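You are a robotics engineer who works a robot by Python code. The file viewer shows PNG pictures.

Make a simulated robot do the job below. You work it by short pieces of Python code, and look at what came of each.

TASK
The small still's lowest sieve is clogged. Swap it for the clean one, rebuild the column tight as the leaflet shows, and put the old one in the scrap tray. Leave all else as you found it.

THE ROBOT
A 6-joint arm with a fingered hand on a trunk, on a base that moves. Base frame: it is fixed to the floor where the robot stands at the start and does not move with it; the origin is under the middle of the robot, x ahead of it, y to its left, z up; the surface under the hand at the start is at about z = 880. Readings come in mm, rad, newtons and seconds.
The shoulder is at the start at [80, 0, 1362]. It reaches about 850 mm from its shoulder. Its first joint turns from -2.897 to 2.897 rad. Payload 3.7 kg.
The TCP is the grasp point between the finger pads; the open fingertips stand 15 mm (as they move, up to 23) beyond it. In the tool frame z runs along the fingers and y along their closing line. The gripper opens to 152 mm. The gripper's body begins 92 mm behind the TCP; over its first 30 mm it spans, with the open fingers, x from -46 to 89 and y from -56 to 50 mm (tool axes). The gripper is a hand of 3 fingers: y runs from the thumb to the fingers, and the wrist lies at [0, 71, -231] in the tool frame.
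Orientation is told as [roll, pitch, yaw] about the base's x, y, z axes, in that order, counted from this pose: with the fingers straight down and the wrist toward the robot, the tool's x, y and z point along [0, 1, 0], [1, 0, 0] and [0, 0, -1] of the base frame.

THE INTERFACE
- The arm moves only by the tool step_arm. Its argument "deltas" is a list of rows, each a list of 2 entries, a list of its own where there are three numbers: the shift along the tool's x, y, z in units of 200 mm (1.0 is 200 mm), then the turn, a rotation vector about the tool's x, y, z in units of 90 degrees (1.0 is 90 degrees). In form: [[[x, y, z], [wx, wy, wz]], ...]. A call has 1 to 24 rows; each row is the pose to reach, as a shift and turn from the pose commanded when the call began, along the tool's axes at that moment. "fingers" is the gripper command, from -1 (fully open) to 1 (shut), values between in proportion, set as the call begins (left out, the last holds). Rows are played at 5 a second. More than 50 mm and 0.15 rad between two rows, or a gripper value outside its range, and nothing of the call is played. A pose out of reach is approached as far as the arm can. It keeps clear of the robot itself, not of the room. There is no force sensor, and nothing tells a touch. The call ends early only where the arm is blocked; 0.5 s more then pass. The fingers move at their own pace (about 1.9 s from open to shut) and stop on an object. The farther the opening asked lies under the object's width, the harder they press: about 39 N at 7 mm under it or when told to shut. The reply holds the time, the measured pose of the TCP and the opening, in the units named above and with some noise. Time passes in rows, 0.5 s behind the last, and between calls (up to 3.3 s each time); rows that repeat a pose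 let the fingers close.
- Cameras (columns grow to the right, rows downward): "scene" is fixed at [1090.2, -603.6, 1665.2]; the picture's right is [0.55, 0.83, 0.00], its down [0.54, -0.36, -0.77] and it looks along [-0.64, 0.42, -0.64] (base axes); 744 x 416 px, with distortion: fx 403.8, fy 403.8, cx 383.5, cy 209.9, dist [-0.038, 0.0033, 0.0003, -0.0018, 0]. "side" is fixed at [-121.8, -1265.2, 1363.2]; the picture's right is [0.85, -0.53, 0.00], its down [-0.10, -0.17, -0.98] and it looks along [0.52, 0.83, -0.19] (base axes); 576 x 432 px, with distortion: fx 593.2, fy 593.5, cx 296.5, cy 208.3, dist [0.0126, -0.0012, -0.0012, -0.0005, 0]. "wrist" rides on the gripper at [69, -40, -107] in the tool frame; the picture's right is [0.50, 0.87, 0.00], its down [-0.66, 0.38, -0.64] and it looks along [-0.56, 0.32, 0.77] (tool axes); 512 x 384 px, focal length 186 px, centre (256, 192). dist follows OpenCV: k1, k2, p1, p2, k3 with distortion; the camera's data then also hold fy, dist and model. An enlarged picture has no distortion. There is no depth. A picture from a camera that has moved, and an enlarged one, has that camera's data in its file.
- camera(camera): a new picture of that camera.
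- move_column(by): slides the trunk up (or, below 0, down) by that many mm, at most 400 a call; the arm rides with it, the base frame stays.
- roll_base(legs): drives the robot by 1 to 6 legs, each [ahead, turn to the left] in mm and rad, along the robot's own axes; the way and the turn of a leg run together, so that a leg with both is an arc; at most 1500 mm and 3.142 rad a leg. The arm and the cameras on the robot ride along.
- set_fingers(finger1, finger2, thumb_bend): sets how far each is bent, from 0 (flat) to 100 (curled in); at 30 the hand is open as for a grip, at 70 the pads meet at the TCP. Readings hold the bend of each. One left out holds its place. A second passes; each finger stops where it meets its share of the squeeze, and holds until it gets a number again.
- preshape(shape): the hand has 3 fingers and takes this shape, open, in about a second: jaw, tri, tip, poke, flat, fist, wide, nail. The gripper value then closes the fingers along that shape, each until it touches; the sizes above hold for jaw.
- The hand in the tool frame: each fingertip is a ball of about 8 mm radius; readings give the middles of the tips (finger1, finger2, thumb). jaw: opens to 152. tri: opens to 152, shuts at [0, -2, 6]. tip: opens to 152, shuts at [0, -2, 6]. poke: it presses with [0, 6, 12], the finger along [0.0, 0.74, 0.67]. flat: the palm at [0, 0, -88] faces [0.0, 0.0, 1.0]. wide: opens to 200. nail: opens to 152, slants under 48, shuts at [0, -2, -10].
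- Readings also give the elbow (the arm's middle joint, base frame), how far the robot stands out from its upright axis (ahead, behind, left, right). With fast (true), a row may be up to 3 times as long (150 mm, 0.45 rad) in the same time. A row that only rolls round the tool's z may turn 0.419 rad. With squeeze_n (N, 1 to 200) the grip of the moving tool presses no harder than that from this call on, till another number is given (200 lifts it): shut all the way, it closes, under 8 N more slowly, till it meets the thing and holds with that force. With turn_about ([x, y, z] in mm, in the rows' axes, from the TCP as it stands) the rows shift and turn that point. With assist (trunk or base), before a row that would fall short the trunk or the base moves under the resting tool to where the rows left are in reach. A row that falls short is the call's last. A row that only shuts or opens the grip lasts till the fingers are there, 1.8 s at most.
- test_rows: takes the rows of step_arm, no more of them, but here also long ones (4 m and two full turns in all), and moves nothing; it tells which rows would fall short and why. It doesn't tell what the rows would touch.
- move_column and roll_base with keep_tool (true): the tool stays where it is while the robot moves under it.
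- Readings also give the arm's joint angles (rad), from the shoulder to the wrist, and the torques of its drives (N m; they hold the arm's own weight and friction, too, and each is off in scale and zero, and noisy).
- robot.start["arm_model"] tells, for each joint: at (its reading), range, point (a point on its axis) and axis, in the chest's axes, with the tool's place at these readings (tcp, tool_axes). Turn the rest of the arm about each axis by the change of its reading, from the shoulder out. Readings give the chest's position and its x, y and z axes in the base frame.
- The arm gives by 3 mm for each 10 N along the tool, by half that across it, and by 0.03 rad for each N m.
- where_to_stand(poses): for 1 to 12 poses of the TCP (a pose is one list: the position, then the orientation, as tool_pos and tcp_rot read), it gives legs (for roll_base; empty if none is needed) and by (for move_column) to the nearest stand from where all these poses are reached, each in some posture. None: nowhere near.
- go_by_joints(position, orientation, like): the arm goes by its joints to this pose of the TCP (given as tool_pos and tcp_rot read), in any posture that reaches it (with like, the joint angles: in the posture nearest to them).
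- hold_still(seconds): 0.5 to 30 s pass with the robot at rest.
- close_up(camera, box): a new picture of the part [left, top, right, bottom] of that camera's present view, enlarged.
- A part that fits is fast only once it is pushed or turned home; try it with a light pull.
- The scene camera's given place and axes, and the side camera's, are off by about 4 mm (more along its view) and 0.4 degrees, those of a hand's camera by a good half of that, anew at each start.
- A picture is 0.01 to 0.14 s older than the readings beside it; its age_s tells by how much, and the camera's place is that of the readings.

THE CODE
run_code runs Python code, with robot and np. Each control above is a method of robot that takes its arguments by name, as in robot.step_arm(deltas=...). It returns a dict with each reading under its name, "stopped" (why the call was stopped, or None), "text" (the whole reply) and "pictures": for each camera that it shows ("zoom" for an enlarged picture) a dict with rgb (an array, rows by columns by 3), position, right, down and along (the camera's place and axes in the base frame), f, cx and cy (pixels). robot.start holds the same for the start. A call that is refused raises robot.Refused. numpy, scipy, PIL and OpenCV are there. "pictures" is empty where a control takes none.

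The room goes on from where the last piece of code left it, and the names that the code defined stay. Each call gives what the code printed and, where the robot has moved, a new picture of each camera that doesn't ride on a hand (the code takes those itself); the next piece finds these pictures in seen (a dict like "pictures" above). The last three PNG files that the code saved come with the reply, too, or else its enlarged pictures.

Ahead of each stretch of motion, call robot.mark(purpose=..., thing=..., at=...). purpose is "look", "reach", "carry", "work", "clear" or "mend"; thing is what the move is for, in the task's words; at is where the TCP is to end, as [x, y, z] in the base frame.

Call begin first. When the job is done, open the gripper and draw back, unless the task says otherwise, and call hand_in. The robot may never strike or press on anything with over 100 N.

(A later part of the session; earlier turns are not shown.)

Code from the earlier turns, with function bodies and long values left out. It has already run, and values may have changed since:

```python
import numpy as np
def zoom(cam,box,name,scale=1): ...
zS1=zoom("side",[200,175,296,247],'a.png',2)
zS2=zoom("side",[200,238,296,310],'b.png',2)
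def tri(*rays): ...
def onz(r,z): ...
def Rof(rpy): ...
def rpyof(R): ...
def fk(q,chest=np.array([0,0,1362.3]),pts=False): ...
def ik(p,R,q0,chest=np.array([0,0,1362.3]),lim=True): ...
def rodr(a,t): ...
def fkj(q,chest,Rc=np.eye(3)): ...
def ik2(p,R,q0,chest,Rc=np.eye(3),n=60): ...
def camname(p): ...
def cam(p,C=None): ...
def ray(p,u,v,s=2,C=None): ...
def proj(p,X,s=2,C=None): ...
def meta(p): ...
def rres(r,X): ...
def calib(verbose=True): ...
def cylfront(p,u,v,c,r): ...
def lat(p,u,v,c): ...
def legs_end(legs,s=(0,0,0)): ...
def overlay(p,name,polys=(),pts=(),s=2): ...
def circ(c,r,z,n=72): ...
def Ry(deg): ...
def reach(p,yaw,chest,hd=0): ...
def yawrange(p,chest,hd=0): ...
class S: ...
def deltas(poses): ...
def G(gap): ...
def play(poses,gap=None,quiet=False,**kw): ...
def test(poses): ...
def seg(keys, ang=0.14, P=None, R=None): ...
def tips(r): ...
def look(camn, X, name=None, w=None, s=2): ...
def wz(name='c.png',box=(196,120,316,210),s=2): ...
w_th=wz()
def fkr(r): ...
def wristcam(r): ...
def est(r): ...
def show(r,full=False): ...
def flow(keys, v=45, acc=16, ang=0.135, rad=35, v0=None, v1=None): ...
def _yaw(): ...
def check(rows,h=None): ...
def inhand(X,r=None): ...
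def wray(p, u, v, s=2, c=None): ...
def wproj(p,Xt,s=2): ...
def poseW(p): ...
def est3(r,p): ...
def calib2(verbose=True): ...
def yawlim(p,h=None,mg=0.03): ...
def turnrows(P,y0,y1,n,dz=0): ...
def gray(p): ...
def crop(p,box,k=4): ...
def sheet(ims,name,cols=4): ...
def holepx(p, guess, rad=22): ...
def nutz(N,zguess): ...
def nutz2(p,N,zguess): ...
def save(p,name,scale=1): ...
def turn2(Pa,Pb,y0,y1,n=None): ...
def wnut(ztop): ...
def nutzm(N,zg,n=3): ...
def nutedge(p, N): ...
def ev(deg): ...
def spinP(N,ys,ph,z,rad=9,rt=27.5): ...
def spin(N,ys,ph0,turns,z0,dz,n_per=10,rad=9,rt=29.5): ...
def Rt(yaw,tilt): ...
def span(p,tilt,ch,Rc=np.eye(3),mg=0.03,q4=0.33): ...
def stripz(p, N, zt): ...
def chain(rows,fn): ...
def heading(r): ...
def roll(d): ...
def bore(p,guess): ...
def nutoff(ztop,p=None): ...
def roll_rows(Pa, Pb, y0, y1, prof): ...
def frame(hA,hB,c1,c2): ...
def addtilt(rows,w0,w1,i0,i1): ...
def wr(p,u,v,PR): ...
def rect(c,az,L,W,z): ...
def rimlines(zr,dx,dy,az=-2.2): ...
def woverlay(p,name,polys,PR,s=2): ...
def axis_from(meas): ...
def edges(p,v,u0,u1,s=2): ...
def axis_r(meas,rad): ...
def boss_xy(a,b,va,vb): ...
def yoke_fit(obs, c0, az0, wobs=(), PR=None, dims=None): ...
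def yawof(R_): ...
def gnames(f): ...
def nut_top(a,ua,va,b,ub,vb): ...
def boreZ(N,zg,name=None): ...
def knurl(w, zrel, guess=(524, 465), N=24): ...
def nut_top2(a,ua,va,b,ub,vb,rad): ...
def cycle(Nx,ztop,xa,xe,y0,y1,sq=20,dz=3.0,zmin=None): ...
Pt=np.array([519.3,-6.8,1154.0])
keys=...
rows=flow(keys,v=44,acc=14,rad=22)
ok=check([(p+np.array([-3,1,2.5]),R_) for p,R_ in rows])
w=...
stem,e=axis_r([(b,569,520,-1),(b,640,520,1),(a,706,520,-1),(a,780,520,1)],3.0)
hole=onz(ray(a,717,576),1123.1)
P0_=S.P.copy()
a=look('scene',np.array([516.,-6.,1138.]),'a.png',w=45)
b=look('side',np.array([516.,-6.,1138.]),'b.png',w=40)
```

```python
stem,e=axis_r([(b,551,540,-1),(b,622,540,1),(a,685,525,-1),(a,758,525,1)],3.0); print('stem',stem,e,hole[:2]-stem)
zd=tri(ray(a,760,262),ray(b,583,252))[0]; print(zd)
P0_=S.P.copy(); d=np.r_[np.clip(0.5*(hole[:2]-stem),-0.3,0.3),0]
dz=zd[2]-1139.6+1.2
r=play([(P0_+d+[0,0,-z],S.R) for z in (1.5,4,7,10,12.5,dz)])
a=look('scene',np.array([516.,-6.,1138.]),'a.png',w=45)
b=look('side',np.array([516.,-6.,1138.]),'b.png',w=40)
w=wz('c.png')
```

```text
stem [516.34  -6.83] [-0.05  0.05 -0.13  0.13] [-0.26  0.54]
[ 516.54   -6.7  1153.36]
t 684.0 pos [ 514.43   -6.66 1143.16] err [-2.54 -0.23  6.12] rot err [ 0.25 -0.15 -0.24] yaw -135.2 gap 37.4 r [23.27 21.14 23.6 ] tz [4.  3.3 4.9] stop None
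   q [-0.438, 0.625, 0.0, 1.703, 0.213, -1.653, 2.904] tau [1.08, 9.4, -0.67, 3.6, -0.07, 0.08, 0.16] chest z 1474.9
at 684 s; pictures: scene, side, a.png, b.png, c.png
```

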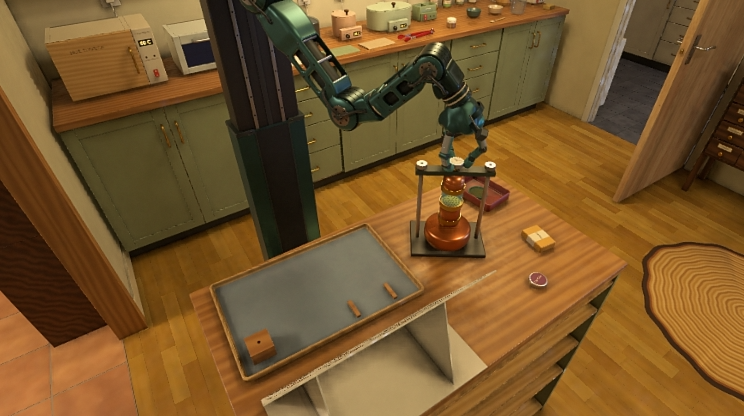

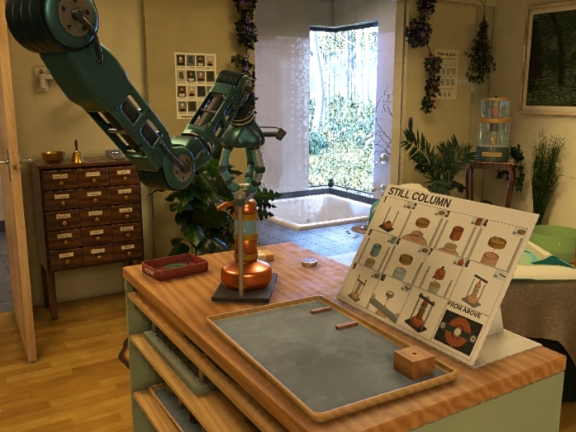

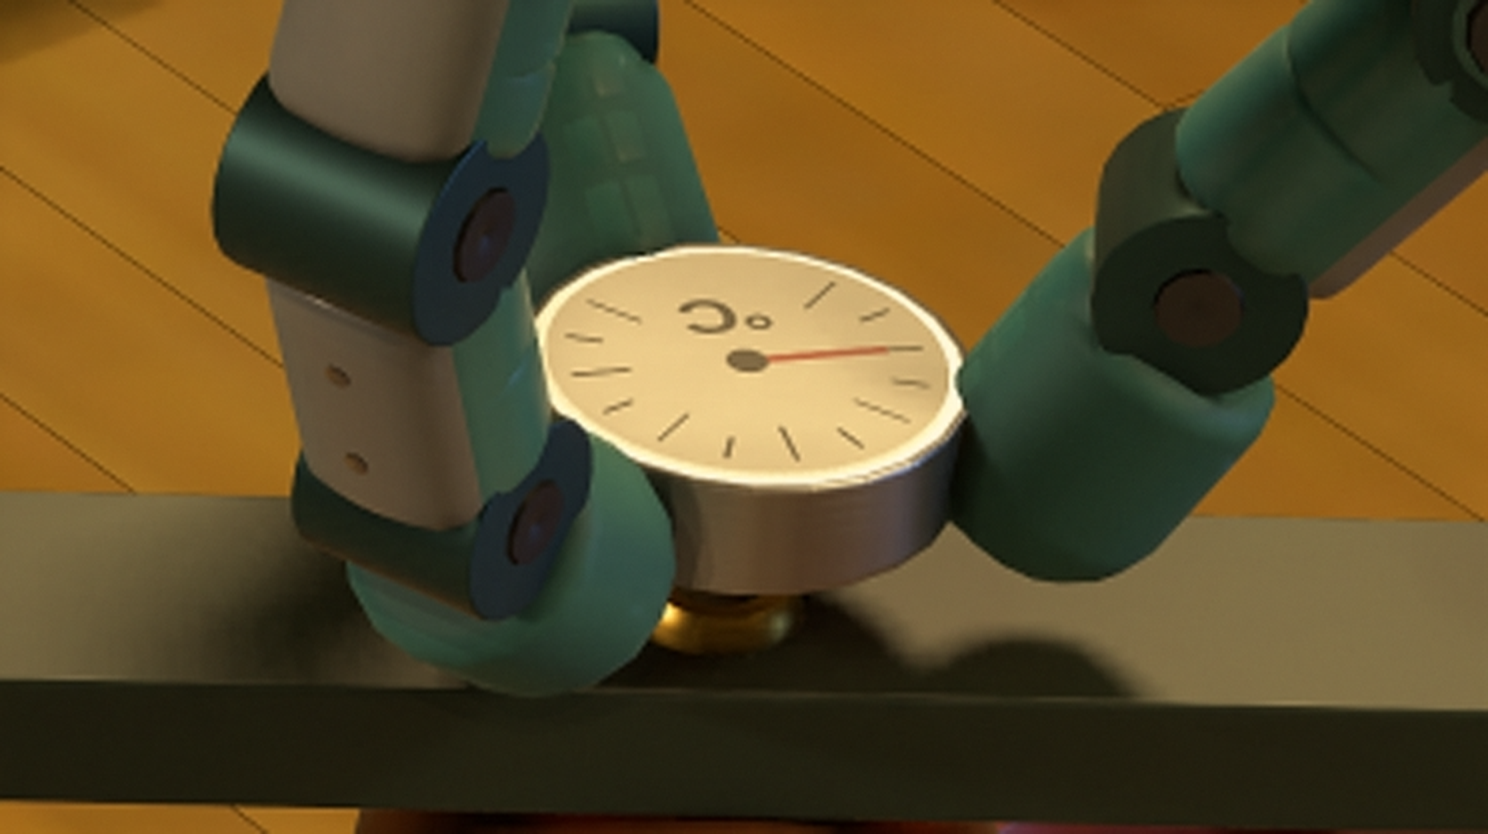

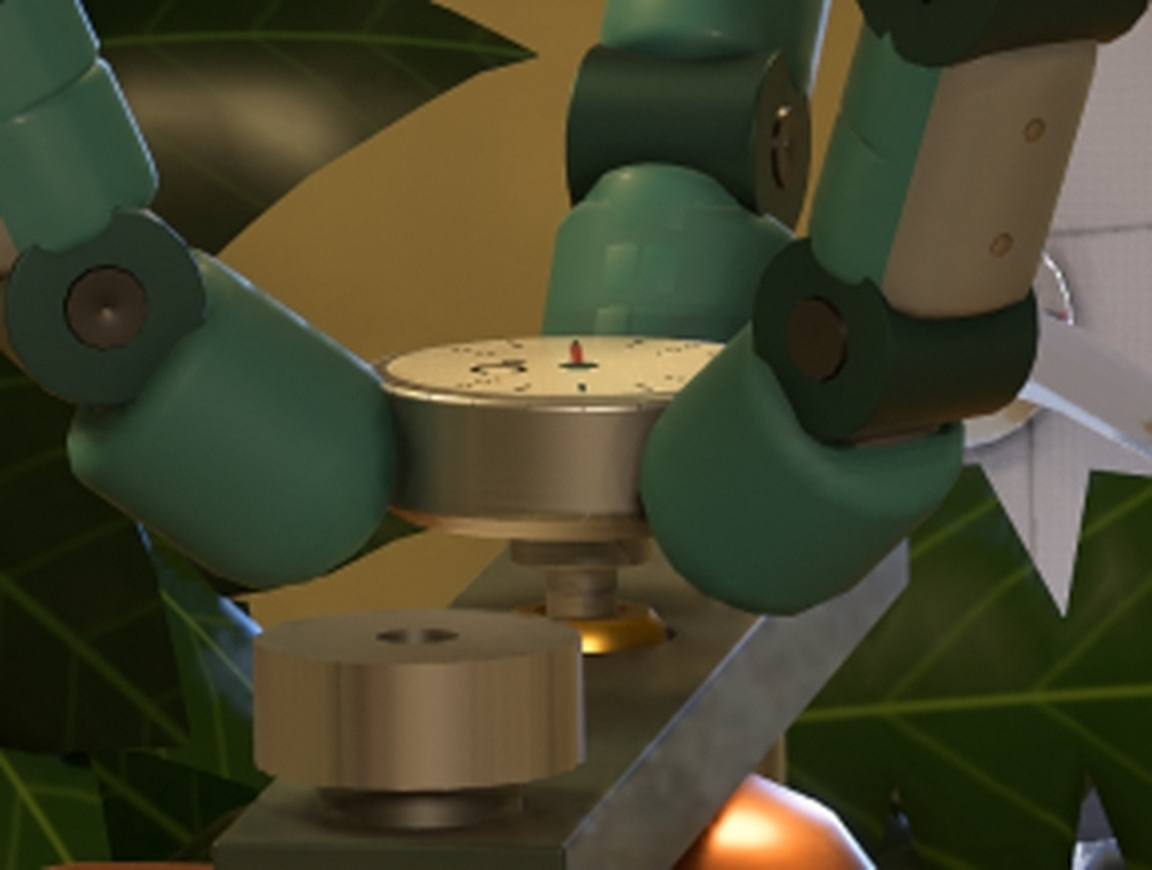

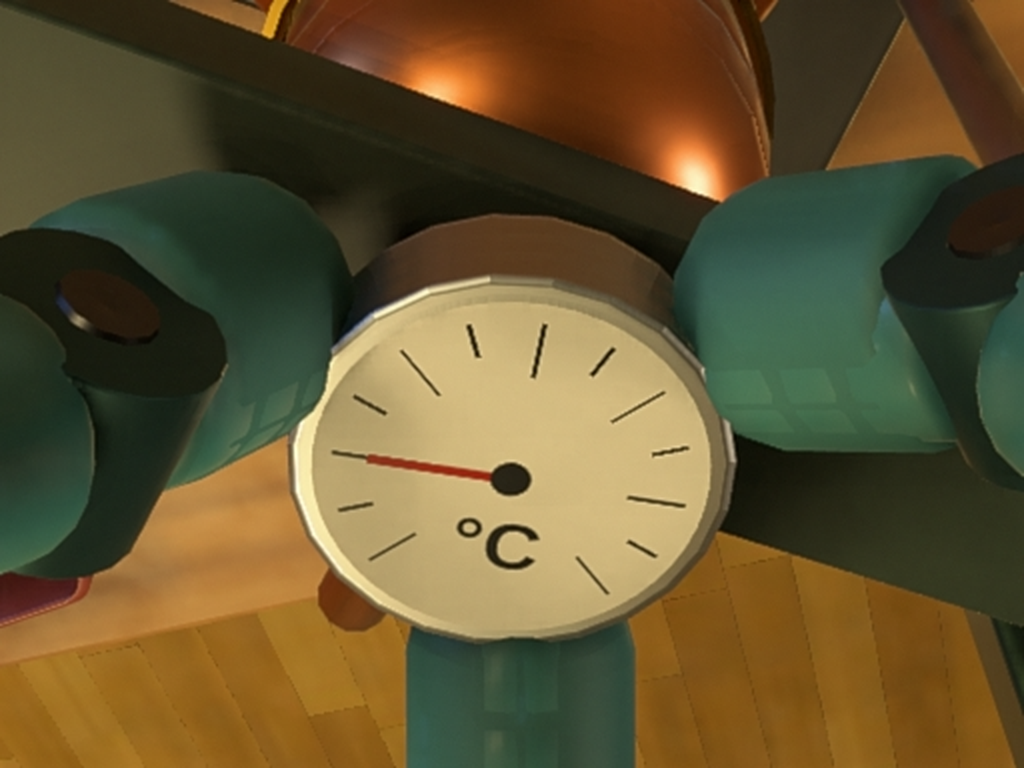

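```python
print(tri(ray(a,747,360),ray(b,578,365)))
robot.mark(purpose="work",thing="thermometer",at=[516.,-6.,1140.])
P0_=S.P.copy()
r=play([(P0_+np.array([0.1,0.1,-z]),S.R) for z in (0.8,1.9,3.0)],gap=0,squeeze_n=28)
a=look('scene',np.array([516.,-6.,1138.]),'a.png',w=45)
b=look('side',np.array([516.,-6.,1138.]),'b.png',w=40)
```

```text
(array([ 516.14,   -6.26, 1143.82]), [0.08, 0.08])
t 685.1 pos [ 514.5    -6.12 1142.57] err [-2.58  0.21  8.52] rot err [ 0.32 -0.28 -0.1 ] yaw -135.1 gap 37.8 r [22.84 20.32 23.4 ] tz [4.2 4.  4.5] stop None
   q [-0.44, 0.623, 0.0, 1.703, 0.213, -1.648, 2.902] tau [0.43, 8.87, -0.1, 2.84, -0.15, -0.05, 0.12] chest z 1474.9
at 685 s; pictures: scene, side, a.png, b.png
```

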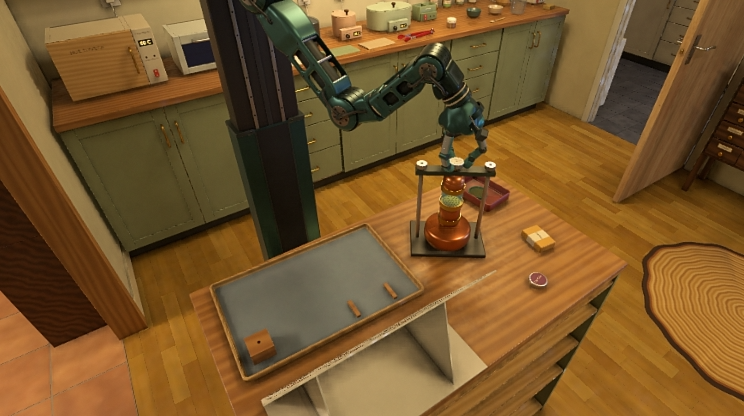

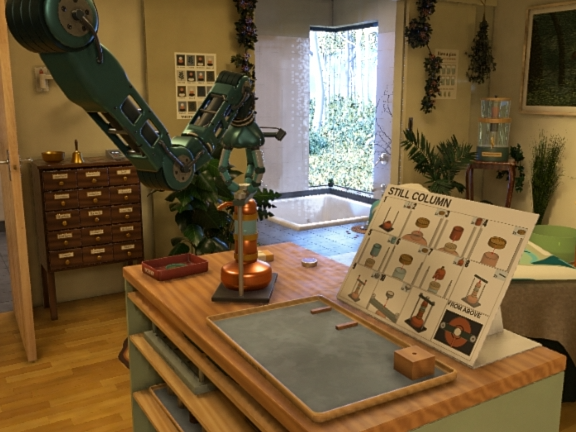

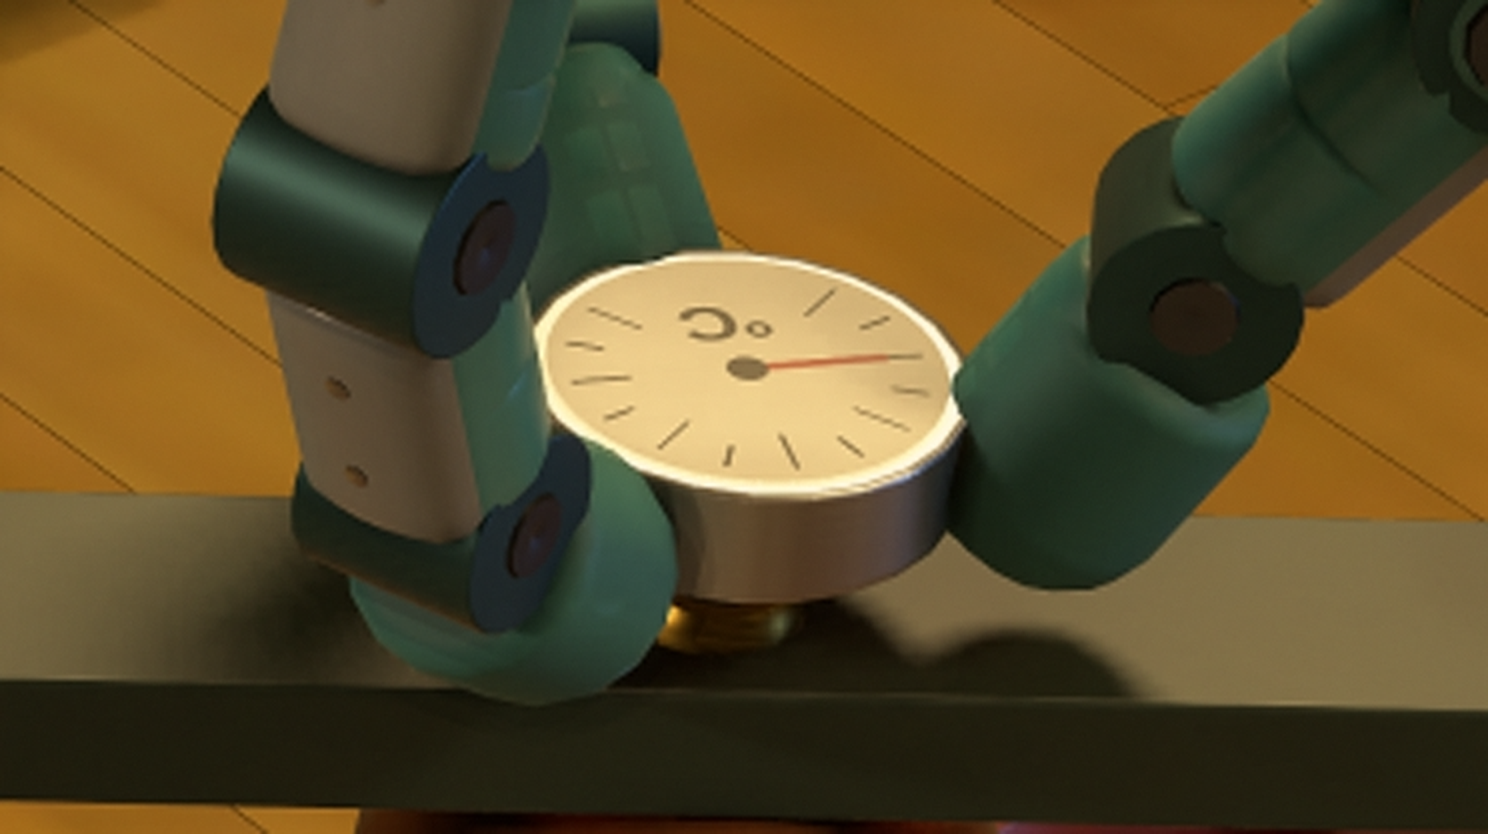

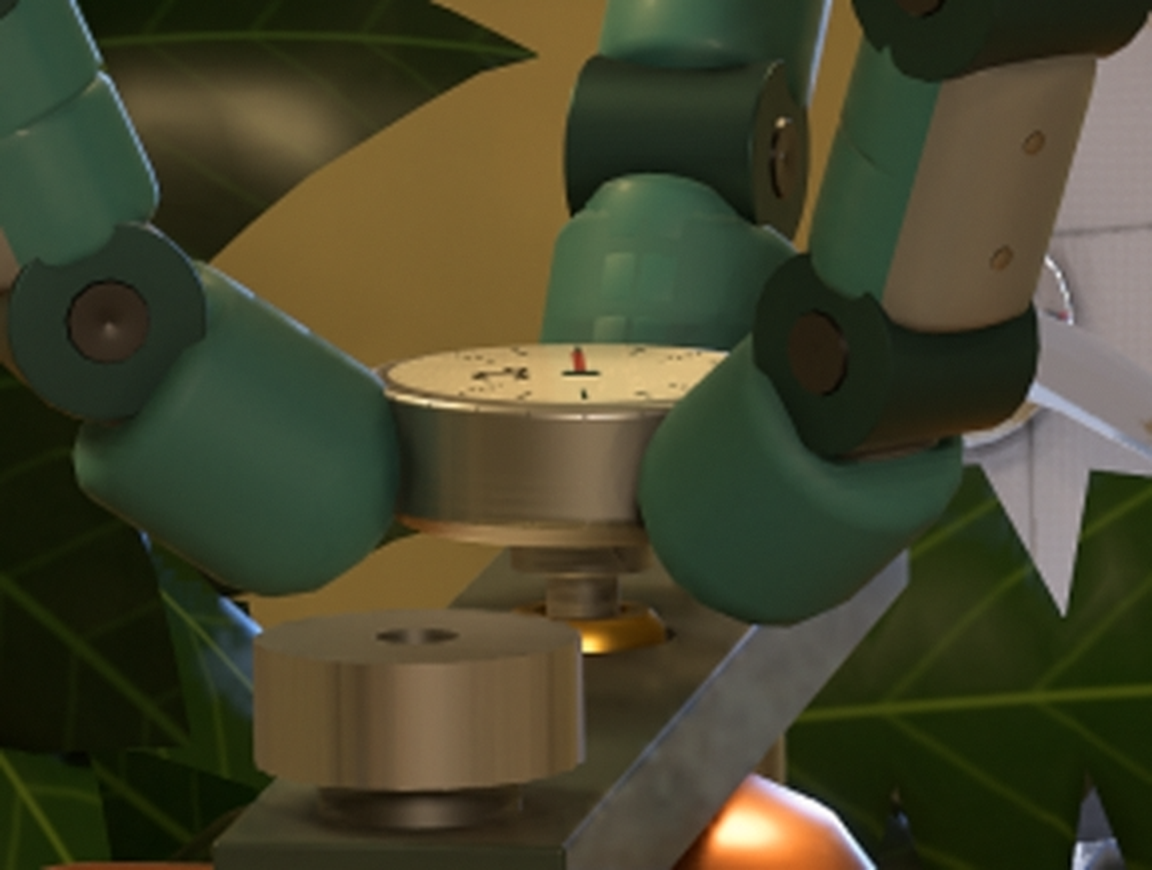

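```python
a=look('scene',np.array([516.,-6.,1138.]),'a.png',w=45); b=look('side',np.array([516.,-6.,1138.]),'b.png',w=40)
print(S.P,S.yaw())
print({k:S.last[k] for k in S.last if k not in('pictures','text')})
```

```text
[ 517.07   -6.33 1134.04] -135.0
{'stopped': None, 't': 685.1, 'tool_pos': [514.8, -5.6, 1142.3], 'tcp_rot': [-0.001, 0.008, -2.358], 'finger_gap': 37.8, 'shape': 'jaw', 'bend': [63.0, 65.0, 60.0], 'fingertips': [[19.9, 11.2, 4.2], [-17.8, 9.8, 4.0], [0.2, -23.4, 4.5]], 'joint angles': [-0.44, 0.623, 0.0, 1.703, 0.213, -1.648, 2.902], 'joint torques': [0.43, 8.87, -0.1, 2.84, -0.15, -0.05, 0.12], 'elbow': [268.8, -150.7, 1216.8], "joints allow a turn about the tool's z of": [0.0, -1.047], 'trunk travel left (down, up)': [-835.0, 5.0], 'robot x, y, heading': [-11.5, -253.1, 0.014], 'stands out': [637.0, 268.0, 304.0, 304.0], 'chest position': [-14.8, -251.9, 1474.9], 'chest axes': [[0.9999, 0.0125, 0.0012], [-0.0125, 0.9999, 0.0006], [-0.0012, -0.0006, 1.0]]}
at 685 s; pictures: a.png, b.png
```

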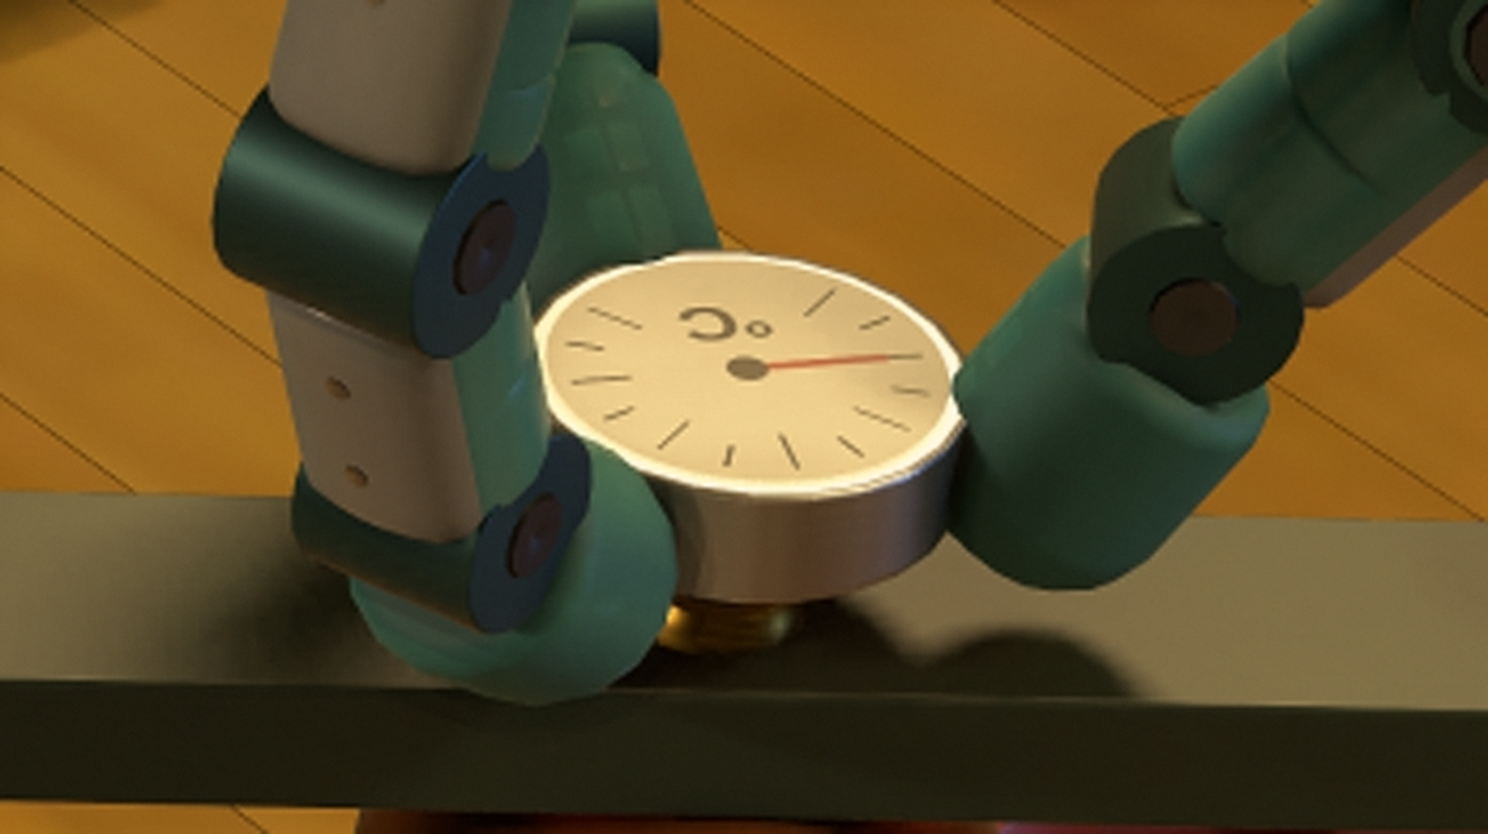

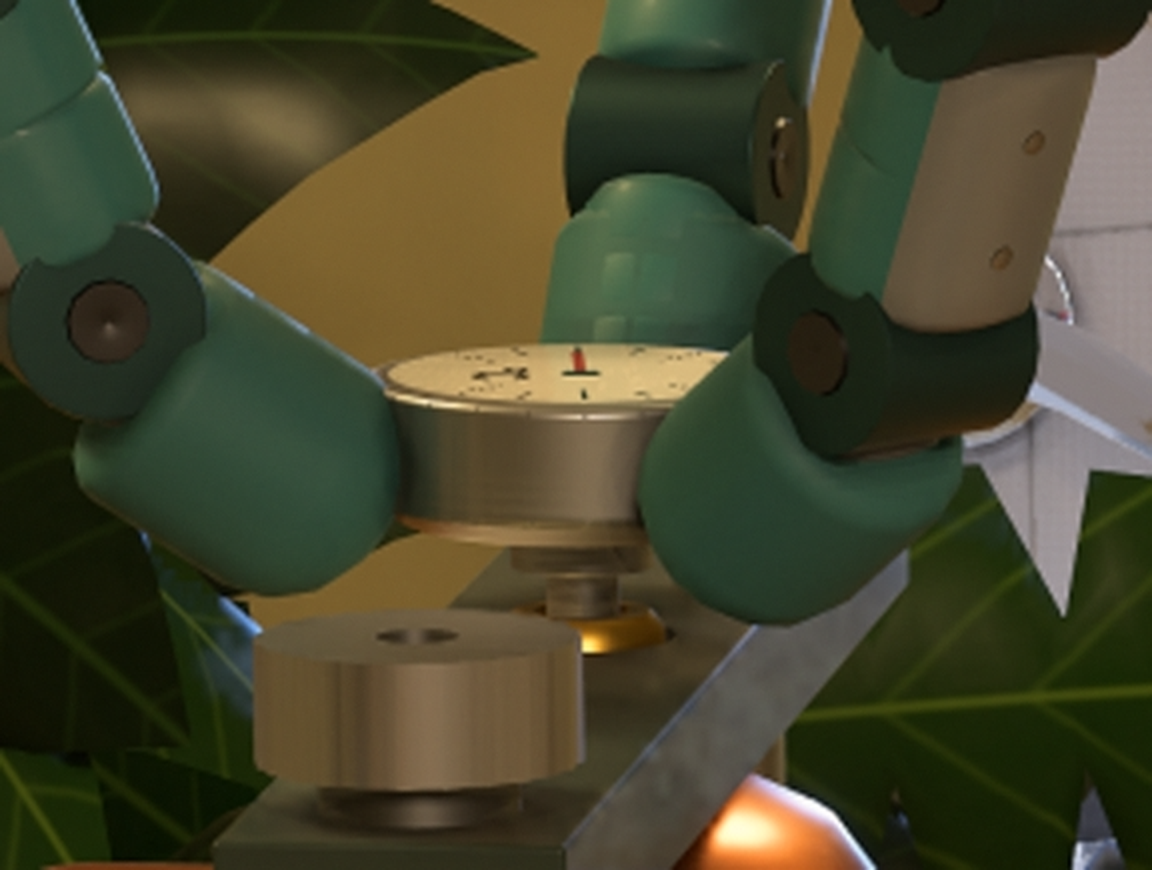

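```python
robot.mark(purpose="work",thing="thermometer",at=[515.0,-6.0,1139.0])
P0=S.P.copy()
r=play([(P0+np.array([0,0,-d]),S.R) for d in (1.3,2.6,4.0)],squeeze_n=32)
print(r['joint torques'],r['fingertips'])
a=look('scene',np.array([516.,-6.,1138.]),'a.png',w=45); b=look('side',np.array([516.,-6.,1138.]),'b.png',w=40)
```

```text
t 686.2 pos [ 514.38   -6.18 1138.12] err [-2.69  0.15  8.08] rot err [ 0.34 -0.24 -0.14] yaw -135.1 gap 37.9 r [22.84 20.32 22.11] tz [4.2 4.  3.8] stop None
   q [-0.44, 0.616, 0.0, 1.696, 0.213, -1.635, 2.901] tau [0.06, 8.38, -0.3, 2.32, -0.06, -0.06, 0.19] chest z 1474.9
[0.06, 8.38, -0.3, 2.32, -0.06, -0.06, 0.19] [[19.9, 11.2, 4.2], [-17.8, 9.8, 4.0], [0.5, -22.1, 3.8]]
at 686 s; pictures: scene, side, a.png, b.png
```

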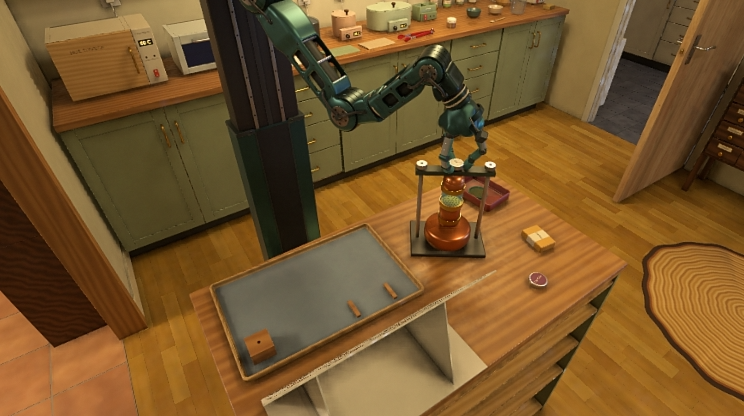

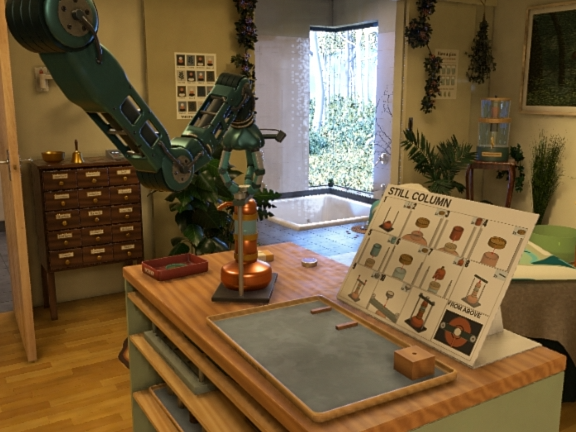

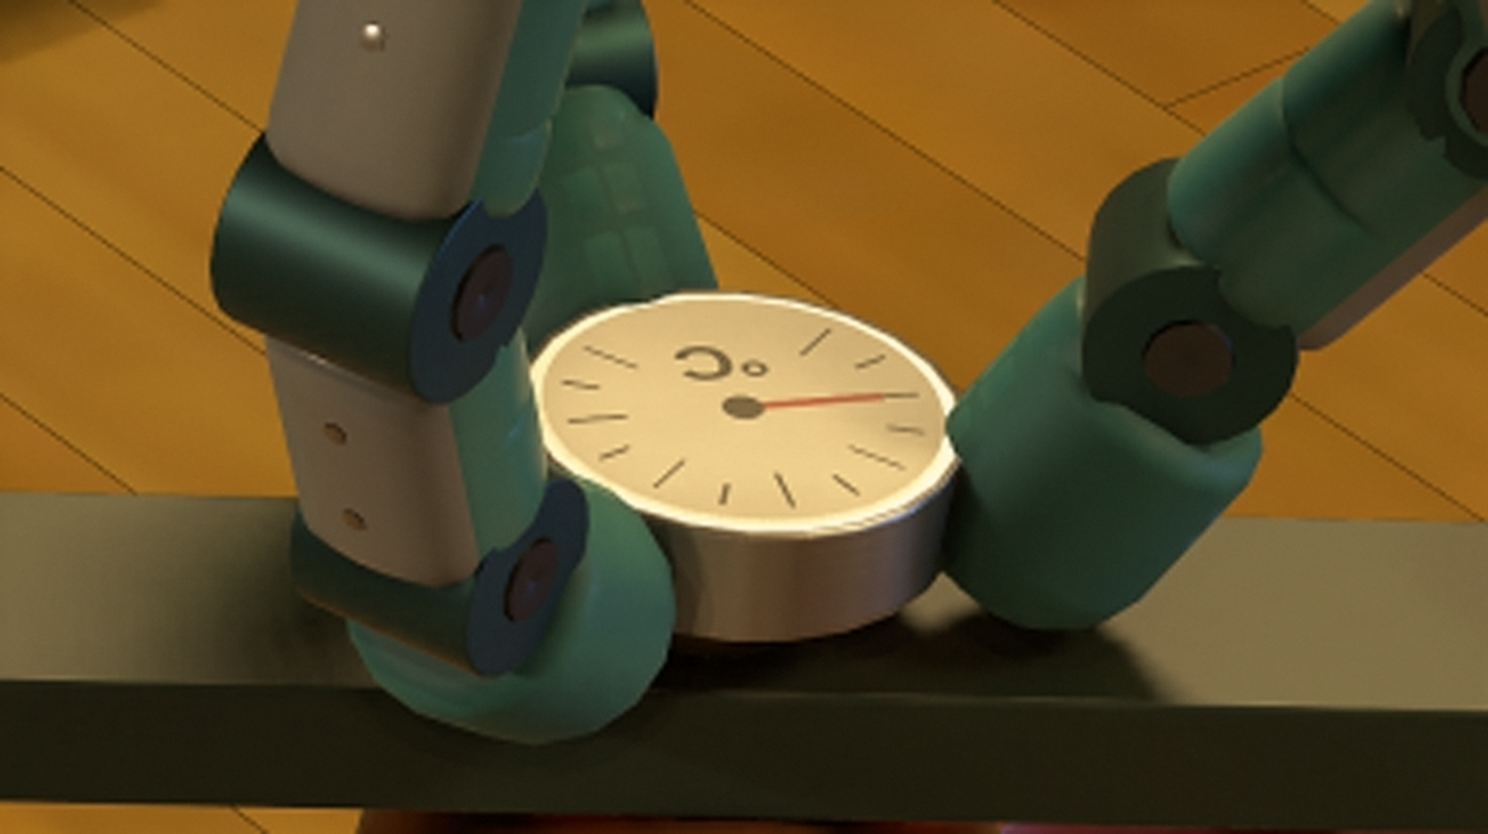

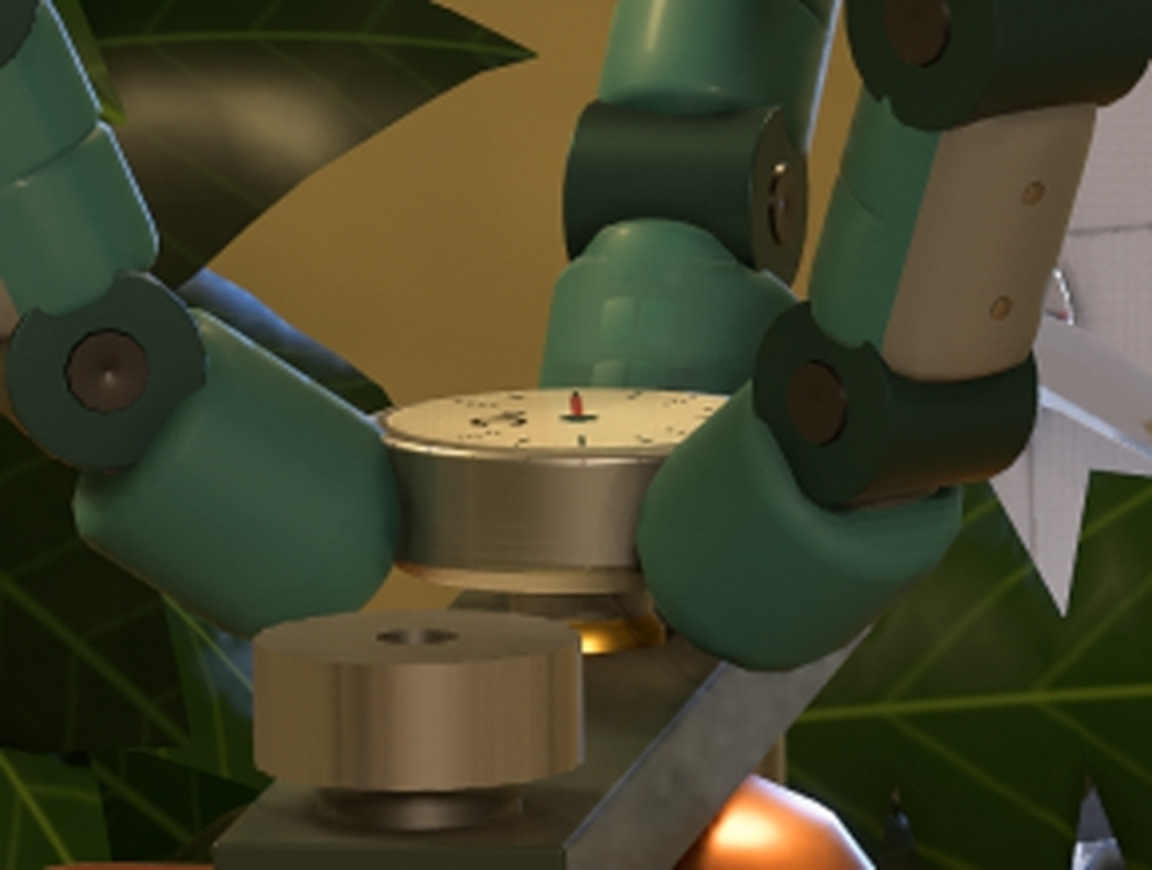

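```python
print(tri(ray(a,742.5,407),ray(b,579,417.5)))
print(type(w_th), w_th.keys() if isinstance(w_th,dict) else None)
for n in ('zS1','zS2','zC1','zC2'):
    z=globals()[n]; print(n,z['rgb'].shape,z['position'],z['f'])
from PIL import Image
Image.fromarray(zS1['rgb']).save('o1.png');Image.fromarray(zS2['rgb']).save('o2.png')
b2=look('side',np.array([516.,-6.,1126.]),'b.png',w=16)
```

```text
(array([ 516.22,   -6.13, 1139.37]), [0.08, 0.08])
<class 'dict'> dict_keys(['position', 'right', 'down', 'along', 'f', 'cx', 'cy', 'age_s', 'rgb'])
zS1 (435, 576, 3) [ -121.8 -1265.2  1363.2] 3561.9
zS2 (435, 576, 3) [ -121.8 -1265.2  1363.2] 3561.9
zC1 (417, 744, 3) [1090.2 -603.6 1665.2] 2405.2
zC2 (417, 744, 3) [1090.2 -603.6 1665.2] 2406.8
at 686 s; pictures: o1.png, o2.png, b.png
```

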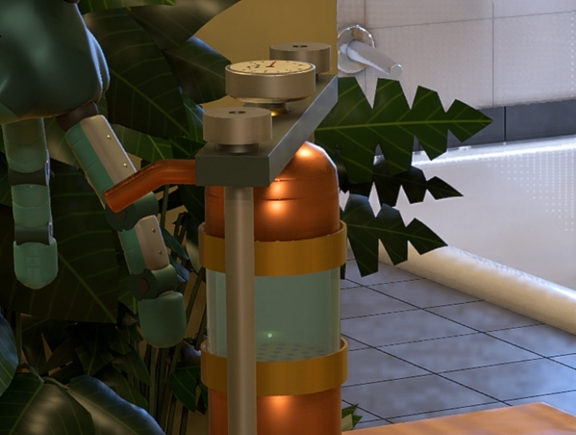

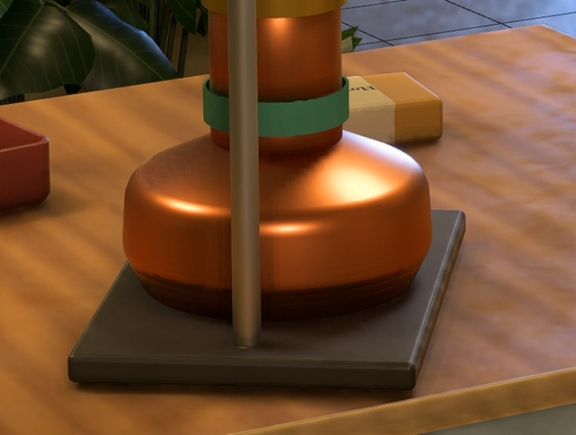

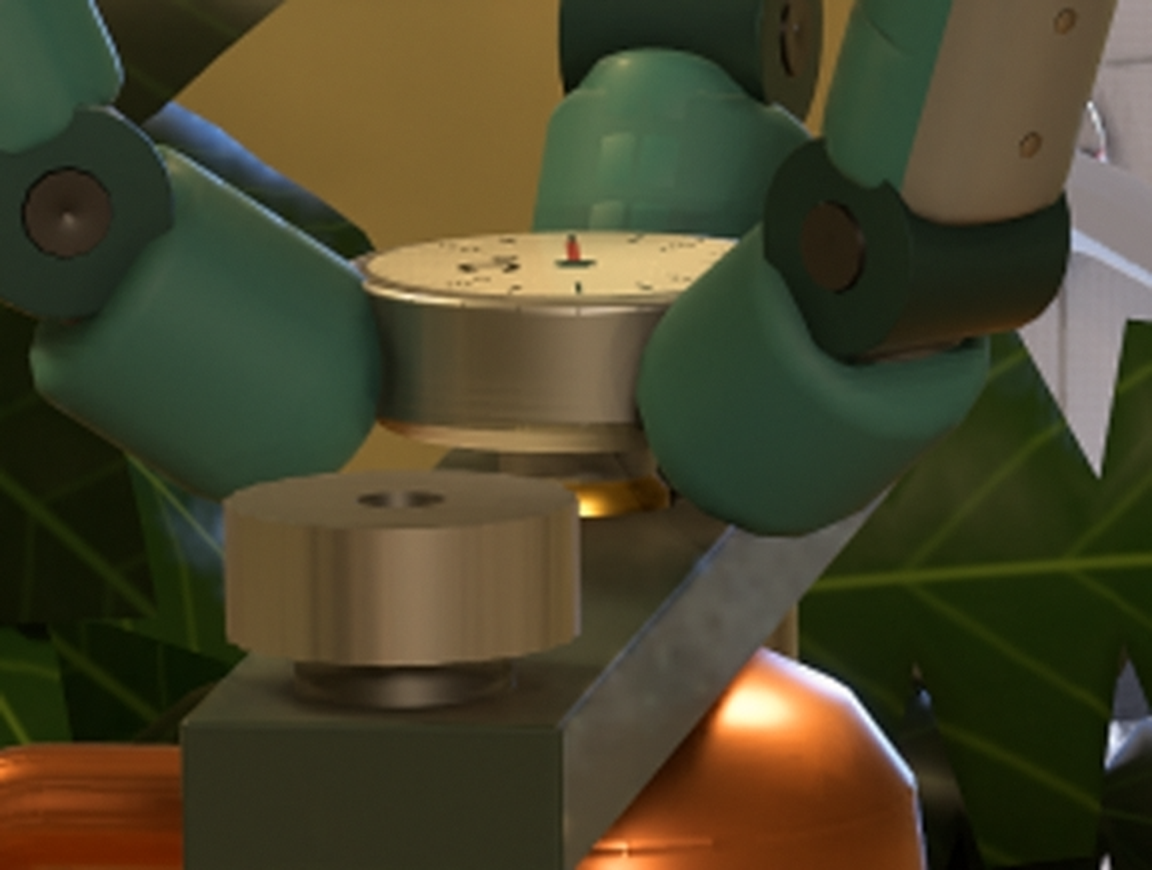

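```python
r1=robot.close_up(camera='side',box=[345,255,455,345]); r2=robot.close_up(camera='side',box=[400,275,510,365]); r3=robot.close_up(camera='side',box=[335,180,545,370])
for n,rr in (('l1.png',r1),('l2.png',r2),('l3.png',r3)):
    im=Image.fromarray(rr['pictures']['zoom']['rgb']); im=im.resize((im.width*2,im.height*2),Image.LANCZOS); im.save(n)
```

```text
at 686 s; pictures: l1.png, l2.png, l3.png
```

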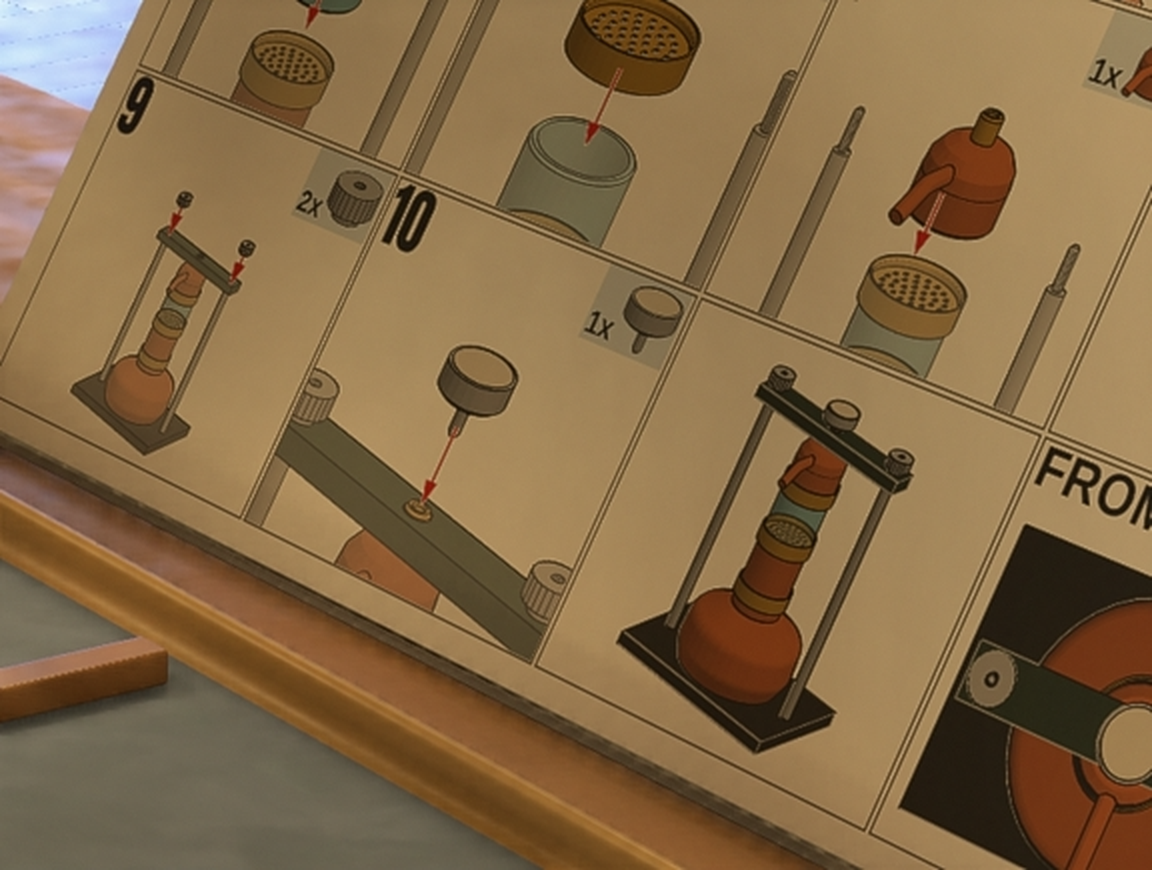

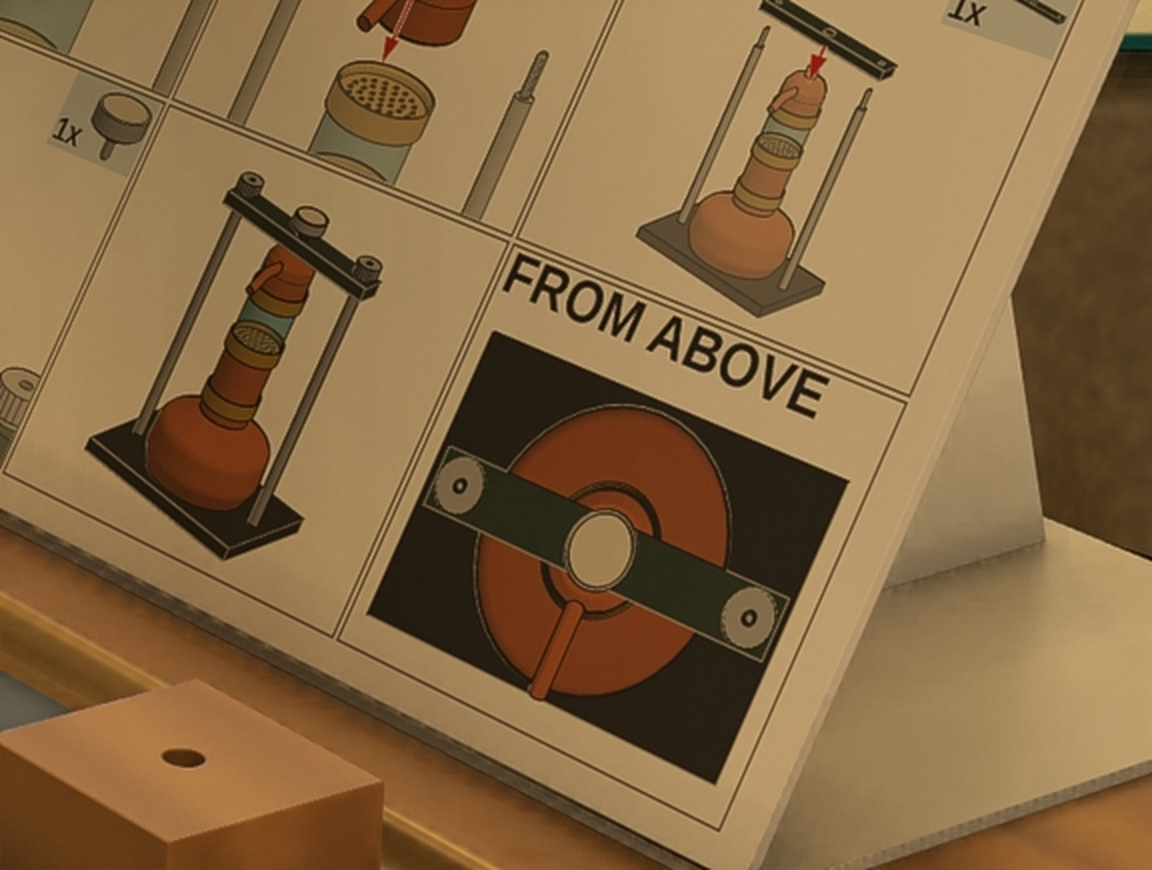

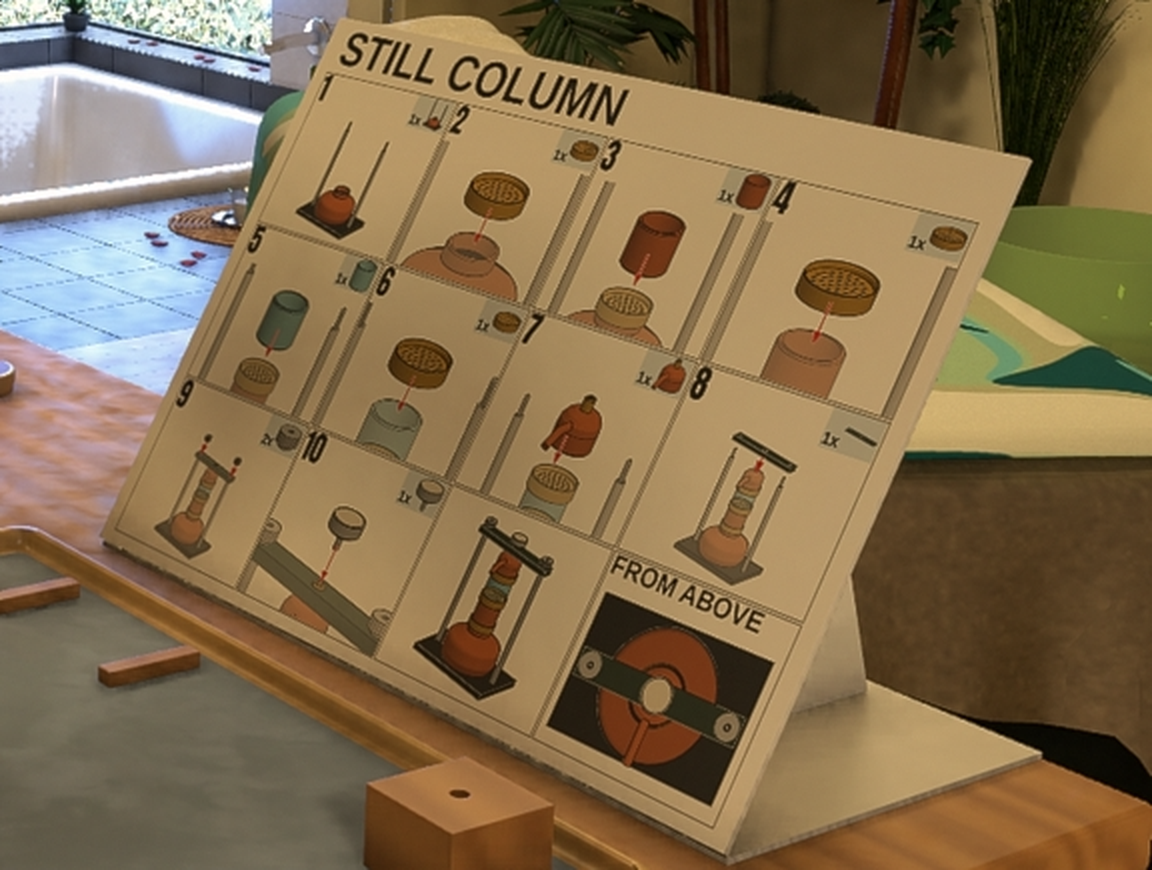

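```python
import cv2
def warp_to(src,ref):
    # same camera centre: homography
    def K(p): return np.array([[p['f'],0,p['cx']],[0,p['f'],p['cy']],[0,0,1.]])
    def Rm(p): return np.array([p['right'],p['down'],p['along']],float)
    H=K(ref)@Rm(ref)@np.linalg.inv(Rm(src))@np.linalg.inv(K(src))
    return cv2.warpPerspective(np.ascontiguousarray(src['rgb']),H,(ref['rgb'].shape[1],ref['rgb'].shape[0]),flags=cv2.INTER_CUBIC)
print(b2.keys(), b2['rgb'].shape, b2['f'])
wn=warp_to(b2,zS1)
box=(slice(35,165),slice(195,345))
o=zS1['rgb'][box]; n=wn[box]
im=np.hstack([o,n]); im=cv2.resize(im,None,fx=5,fy=5,interpolation=cv2.INTER_CUBIC)
for y in range(0,im.shape[0],50): im[y,::6]=(0,255,255)
Image.fromarray(im).save('cmp.png')
```

```text
dict_keys(['position', 'right', 'down', 'along', 'f', 'cx', 'cy', 'age_s', 'rgb']) (435, 576, 3) 9197.7
at 686 s; pictures: cmp.png
```

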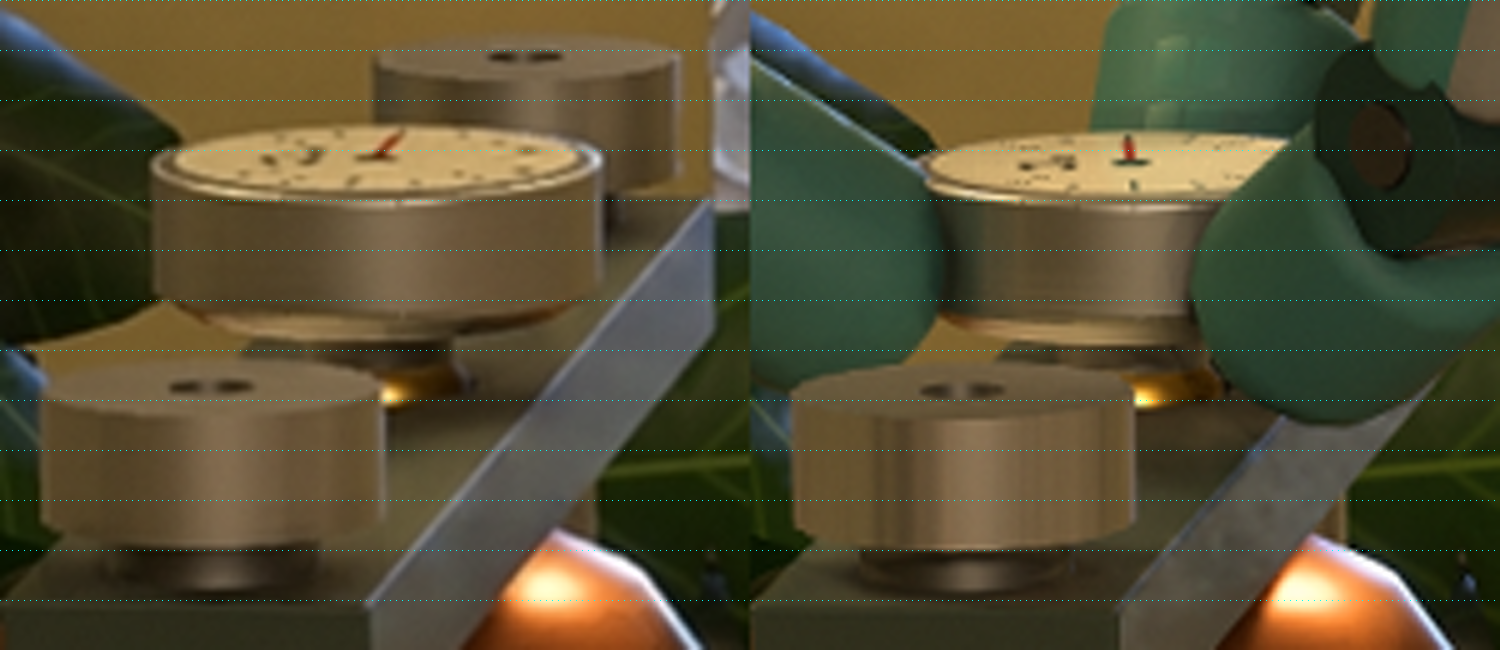

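```python
robot.mark(purpose="work",thing="thermometer",at=[514.5,-6.1,1138.5])
P0=S.P.copy()
r=play([(P0+np.array([0,0,d]),S.R) for d in (3.0,5.8,7.4)])
print(r['joint torques'],r['fingertips'])
a=look('scene',np.array([516.,-6.,1138.]),'a.png',w=45); b=look('side',np.array([516.,-6.,1138.]),'b.png',w=40)
```

```text
t 687.3 pos [ 514.54   -6.12 1138.64] err [-2.53  0.21  1.19] rot err [ 0.02  0.24 -0.11] yaw -135.1 gap 37.7 r [22.84 20.32 24.  ] tz [4.2 4.  4. ] stop None
   q [-0.438, 0.621, 0.0, 1.696, 0.215, -1.648, 2.902] tau [1.78, 14.74, -0.47, 5.47, -0.28, 0.99, -0.02] chest z 1473.2
[1.78, 14.74, -0.47, 5.47, -0.28, 0.99, -0.02] [[19.9, 11.2, 4.2], [-17.8, 9.8, 4.0], [0.0, -24.0, 4.0]]
at 687 s; pictures: scene, side, a.png, b.png
```

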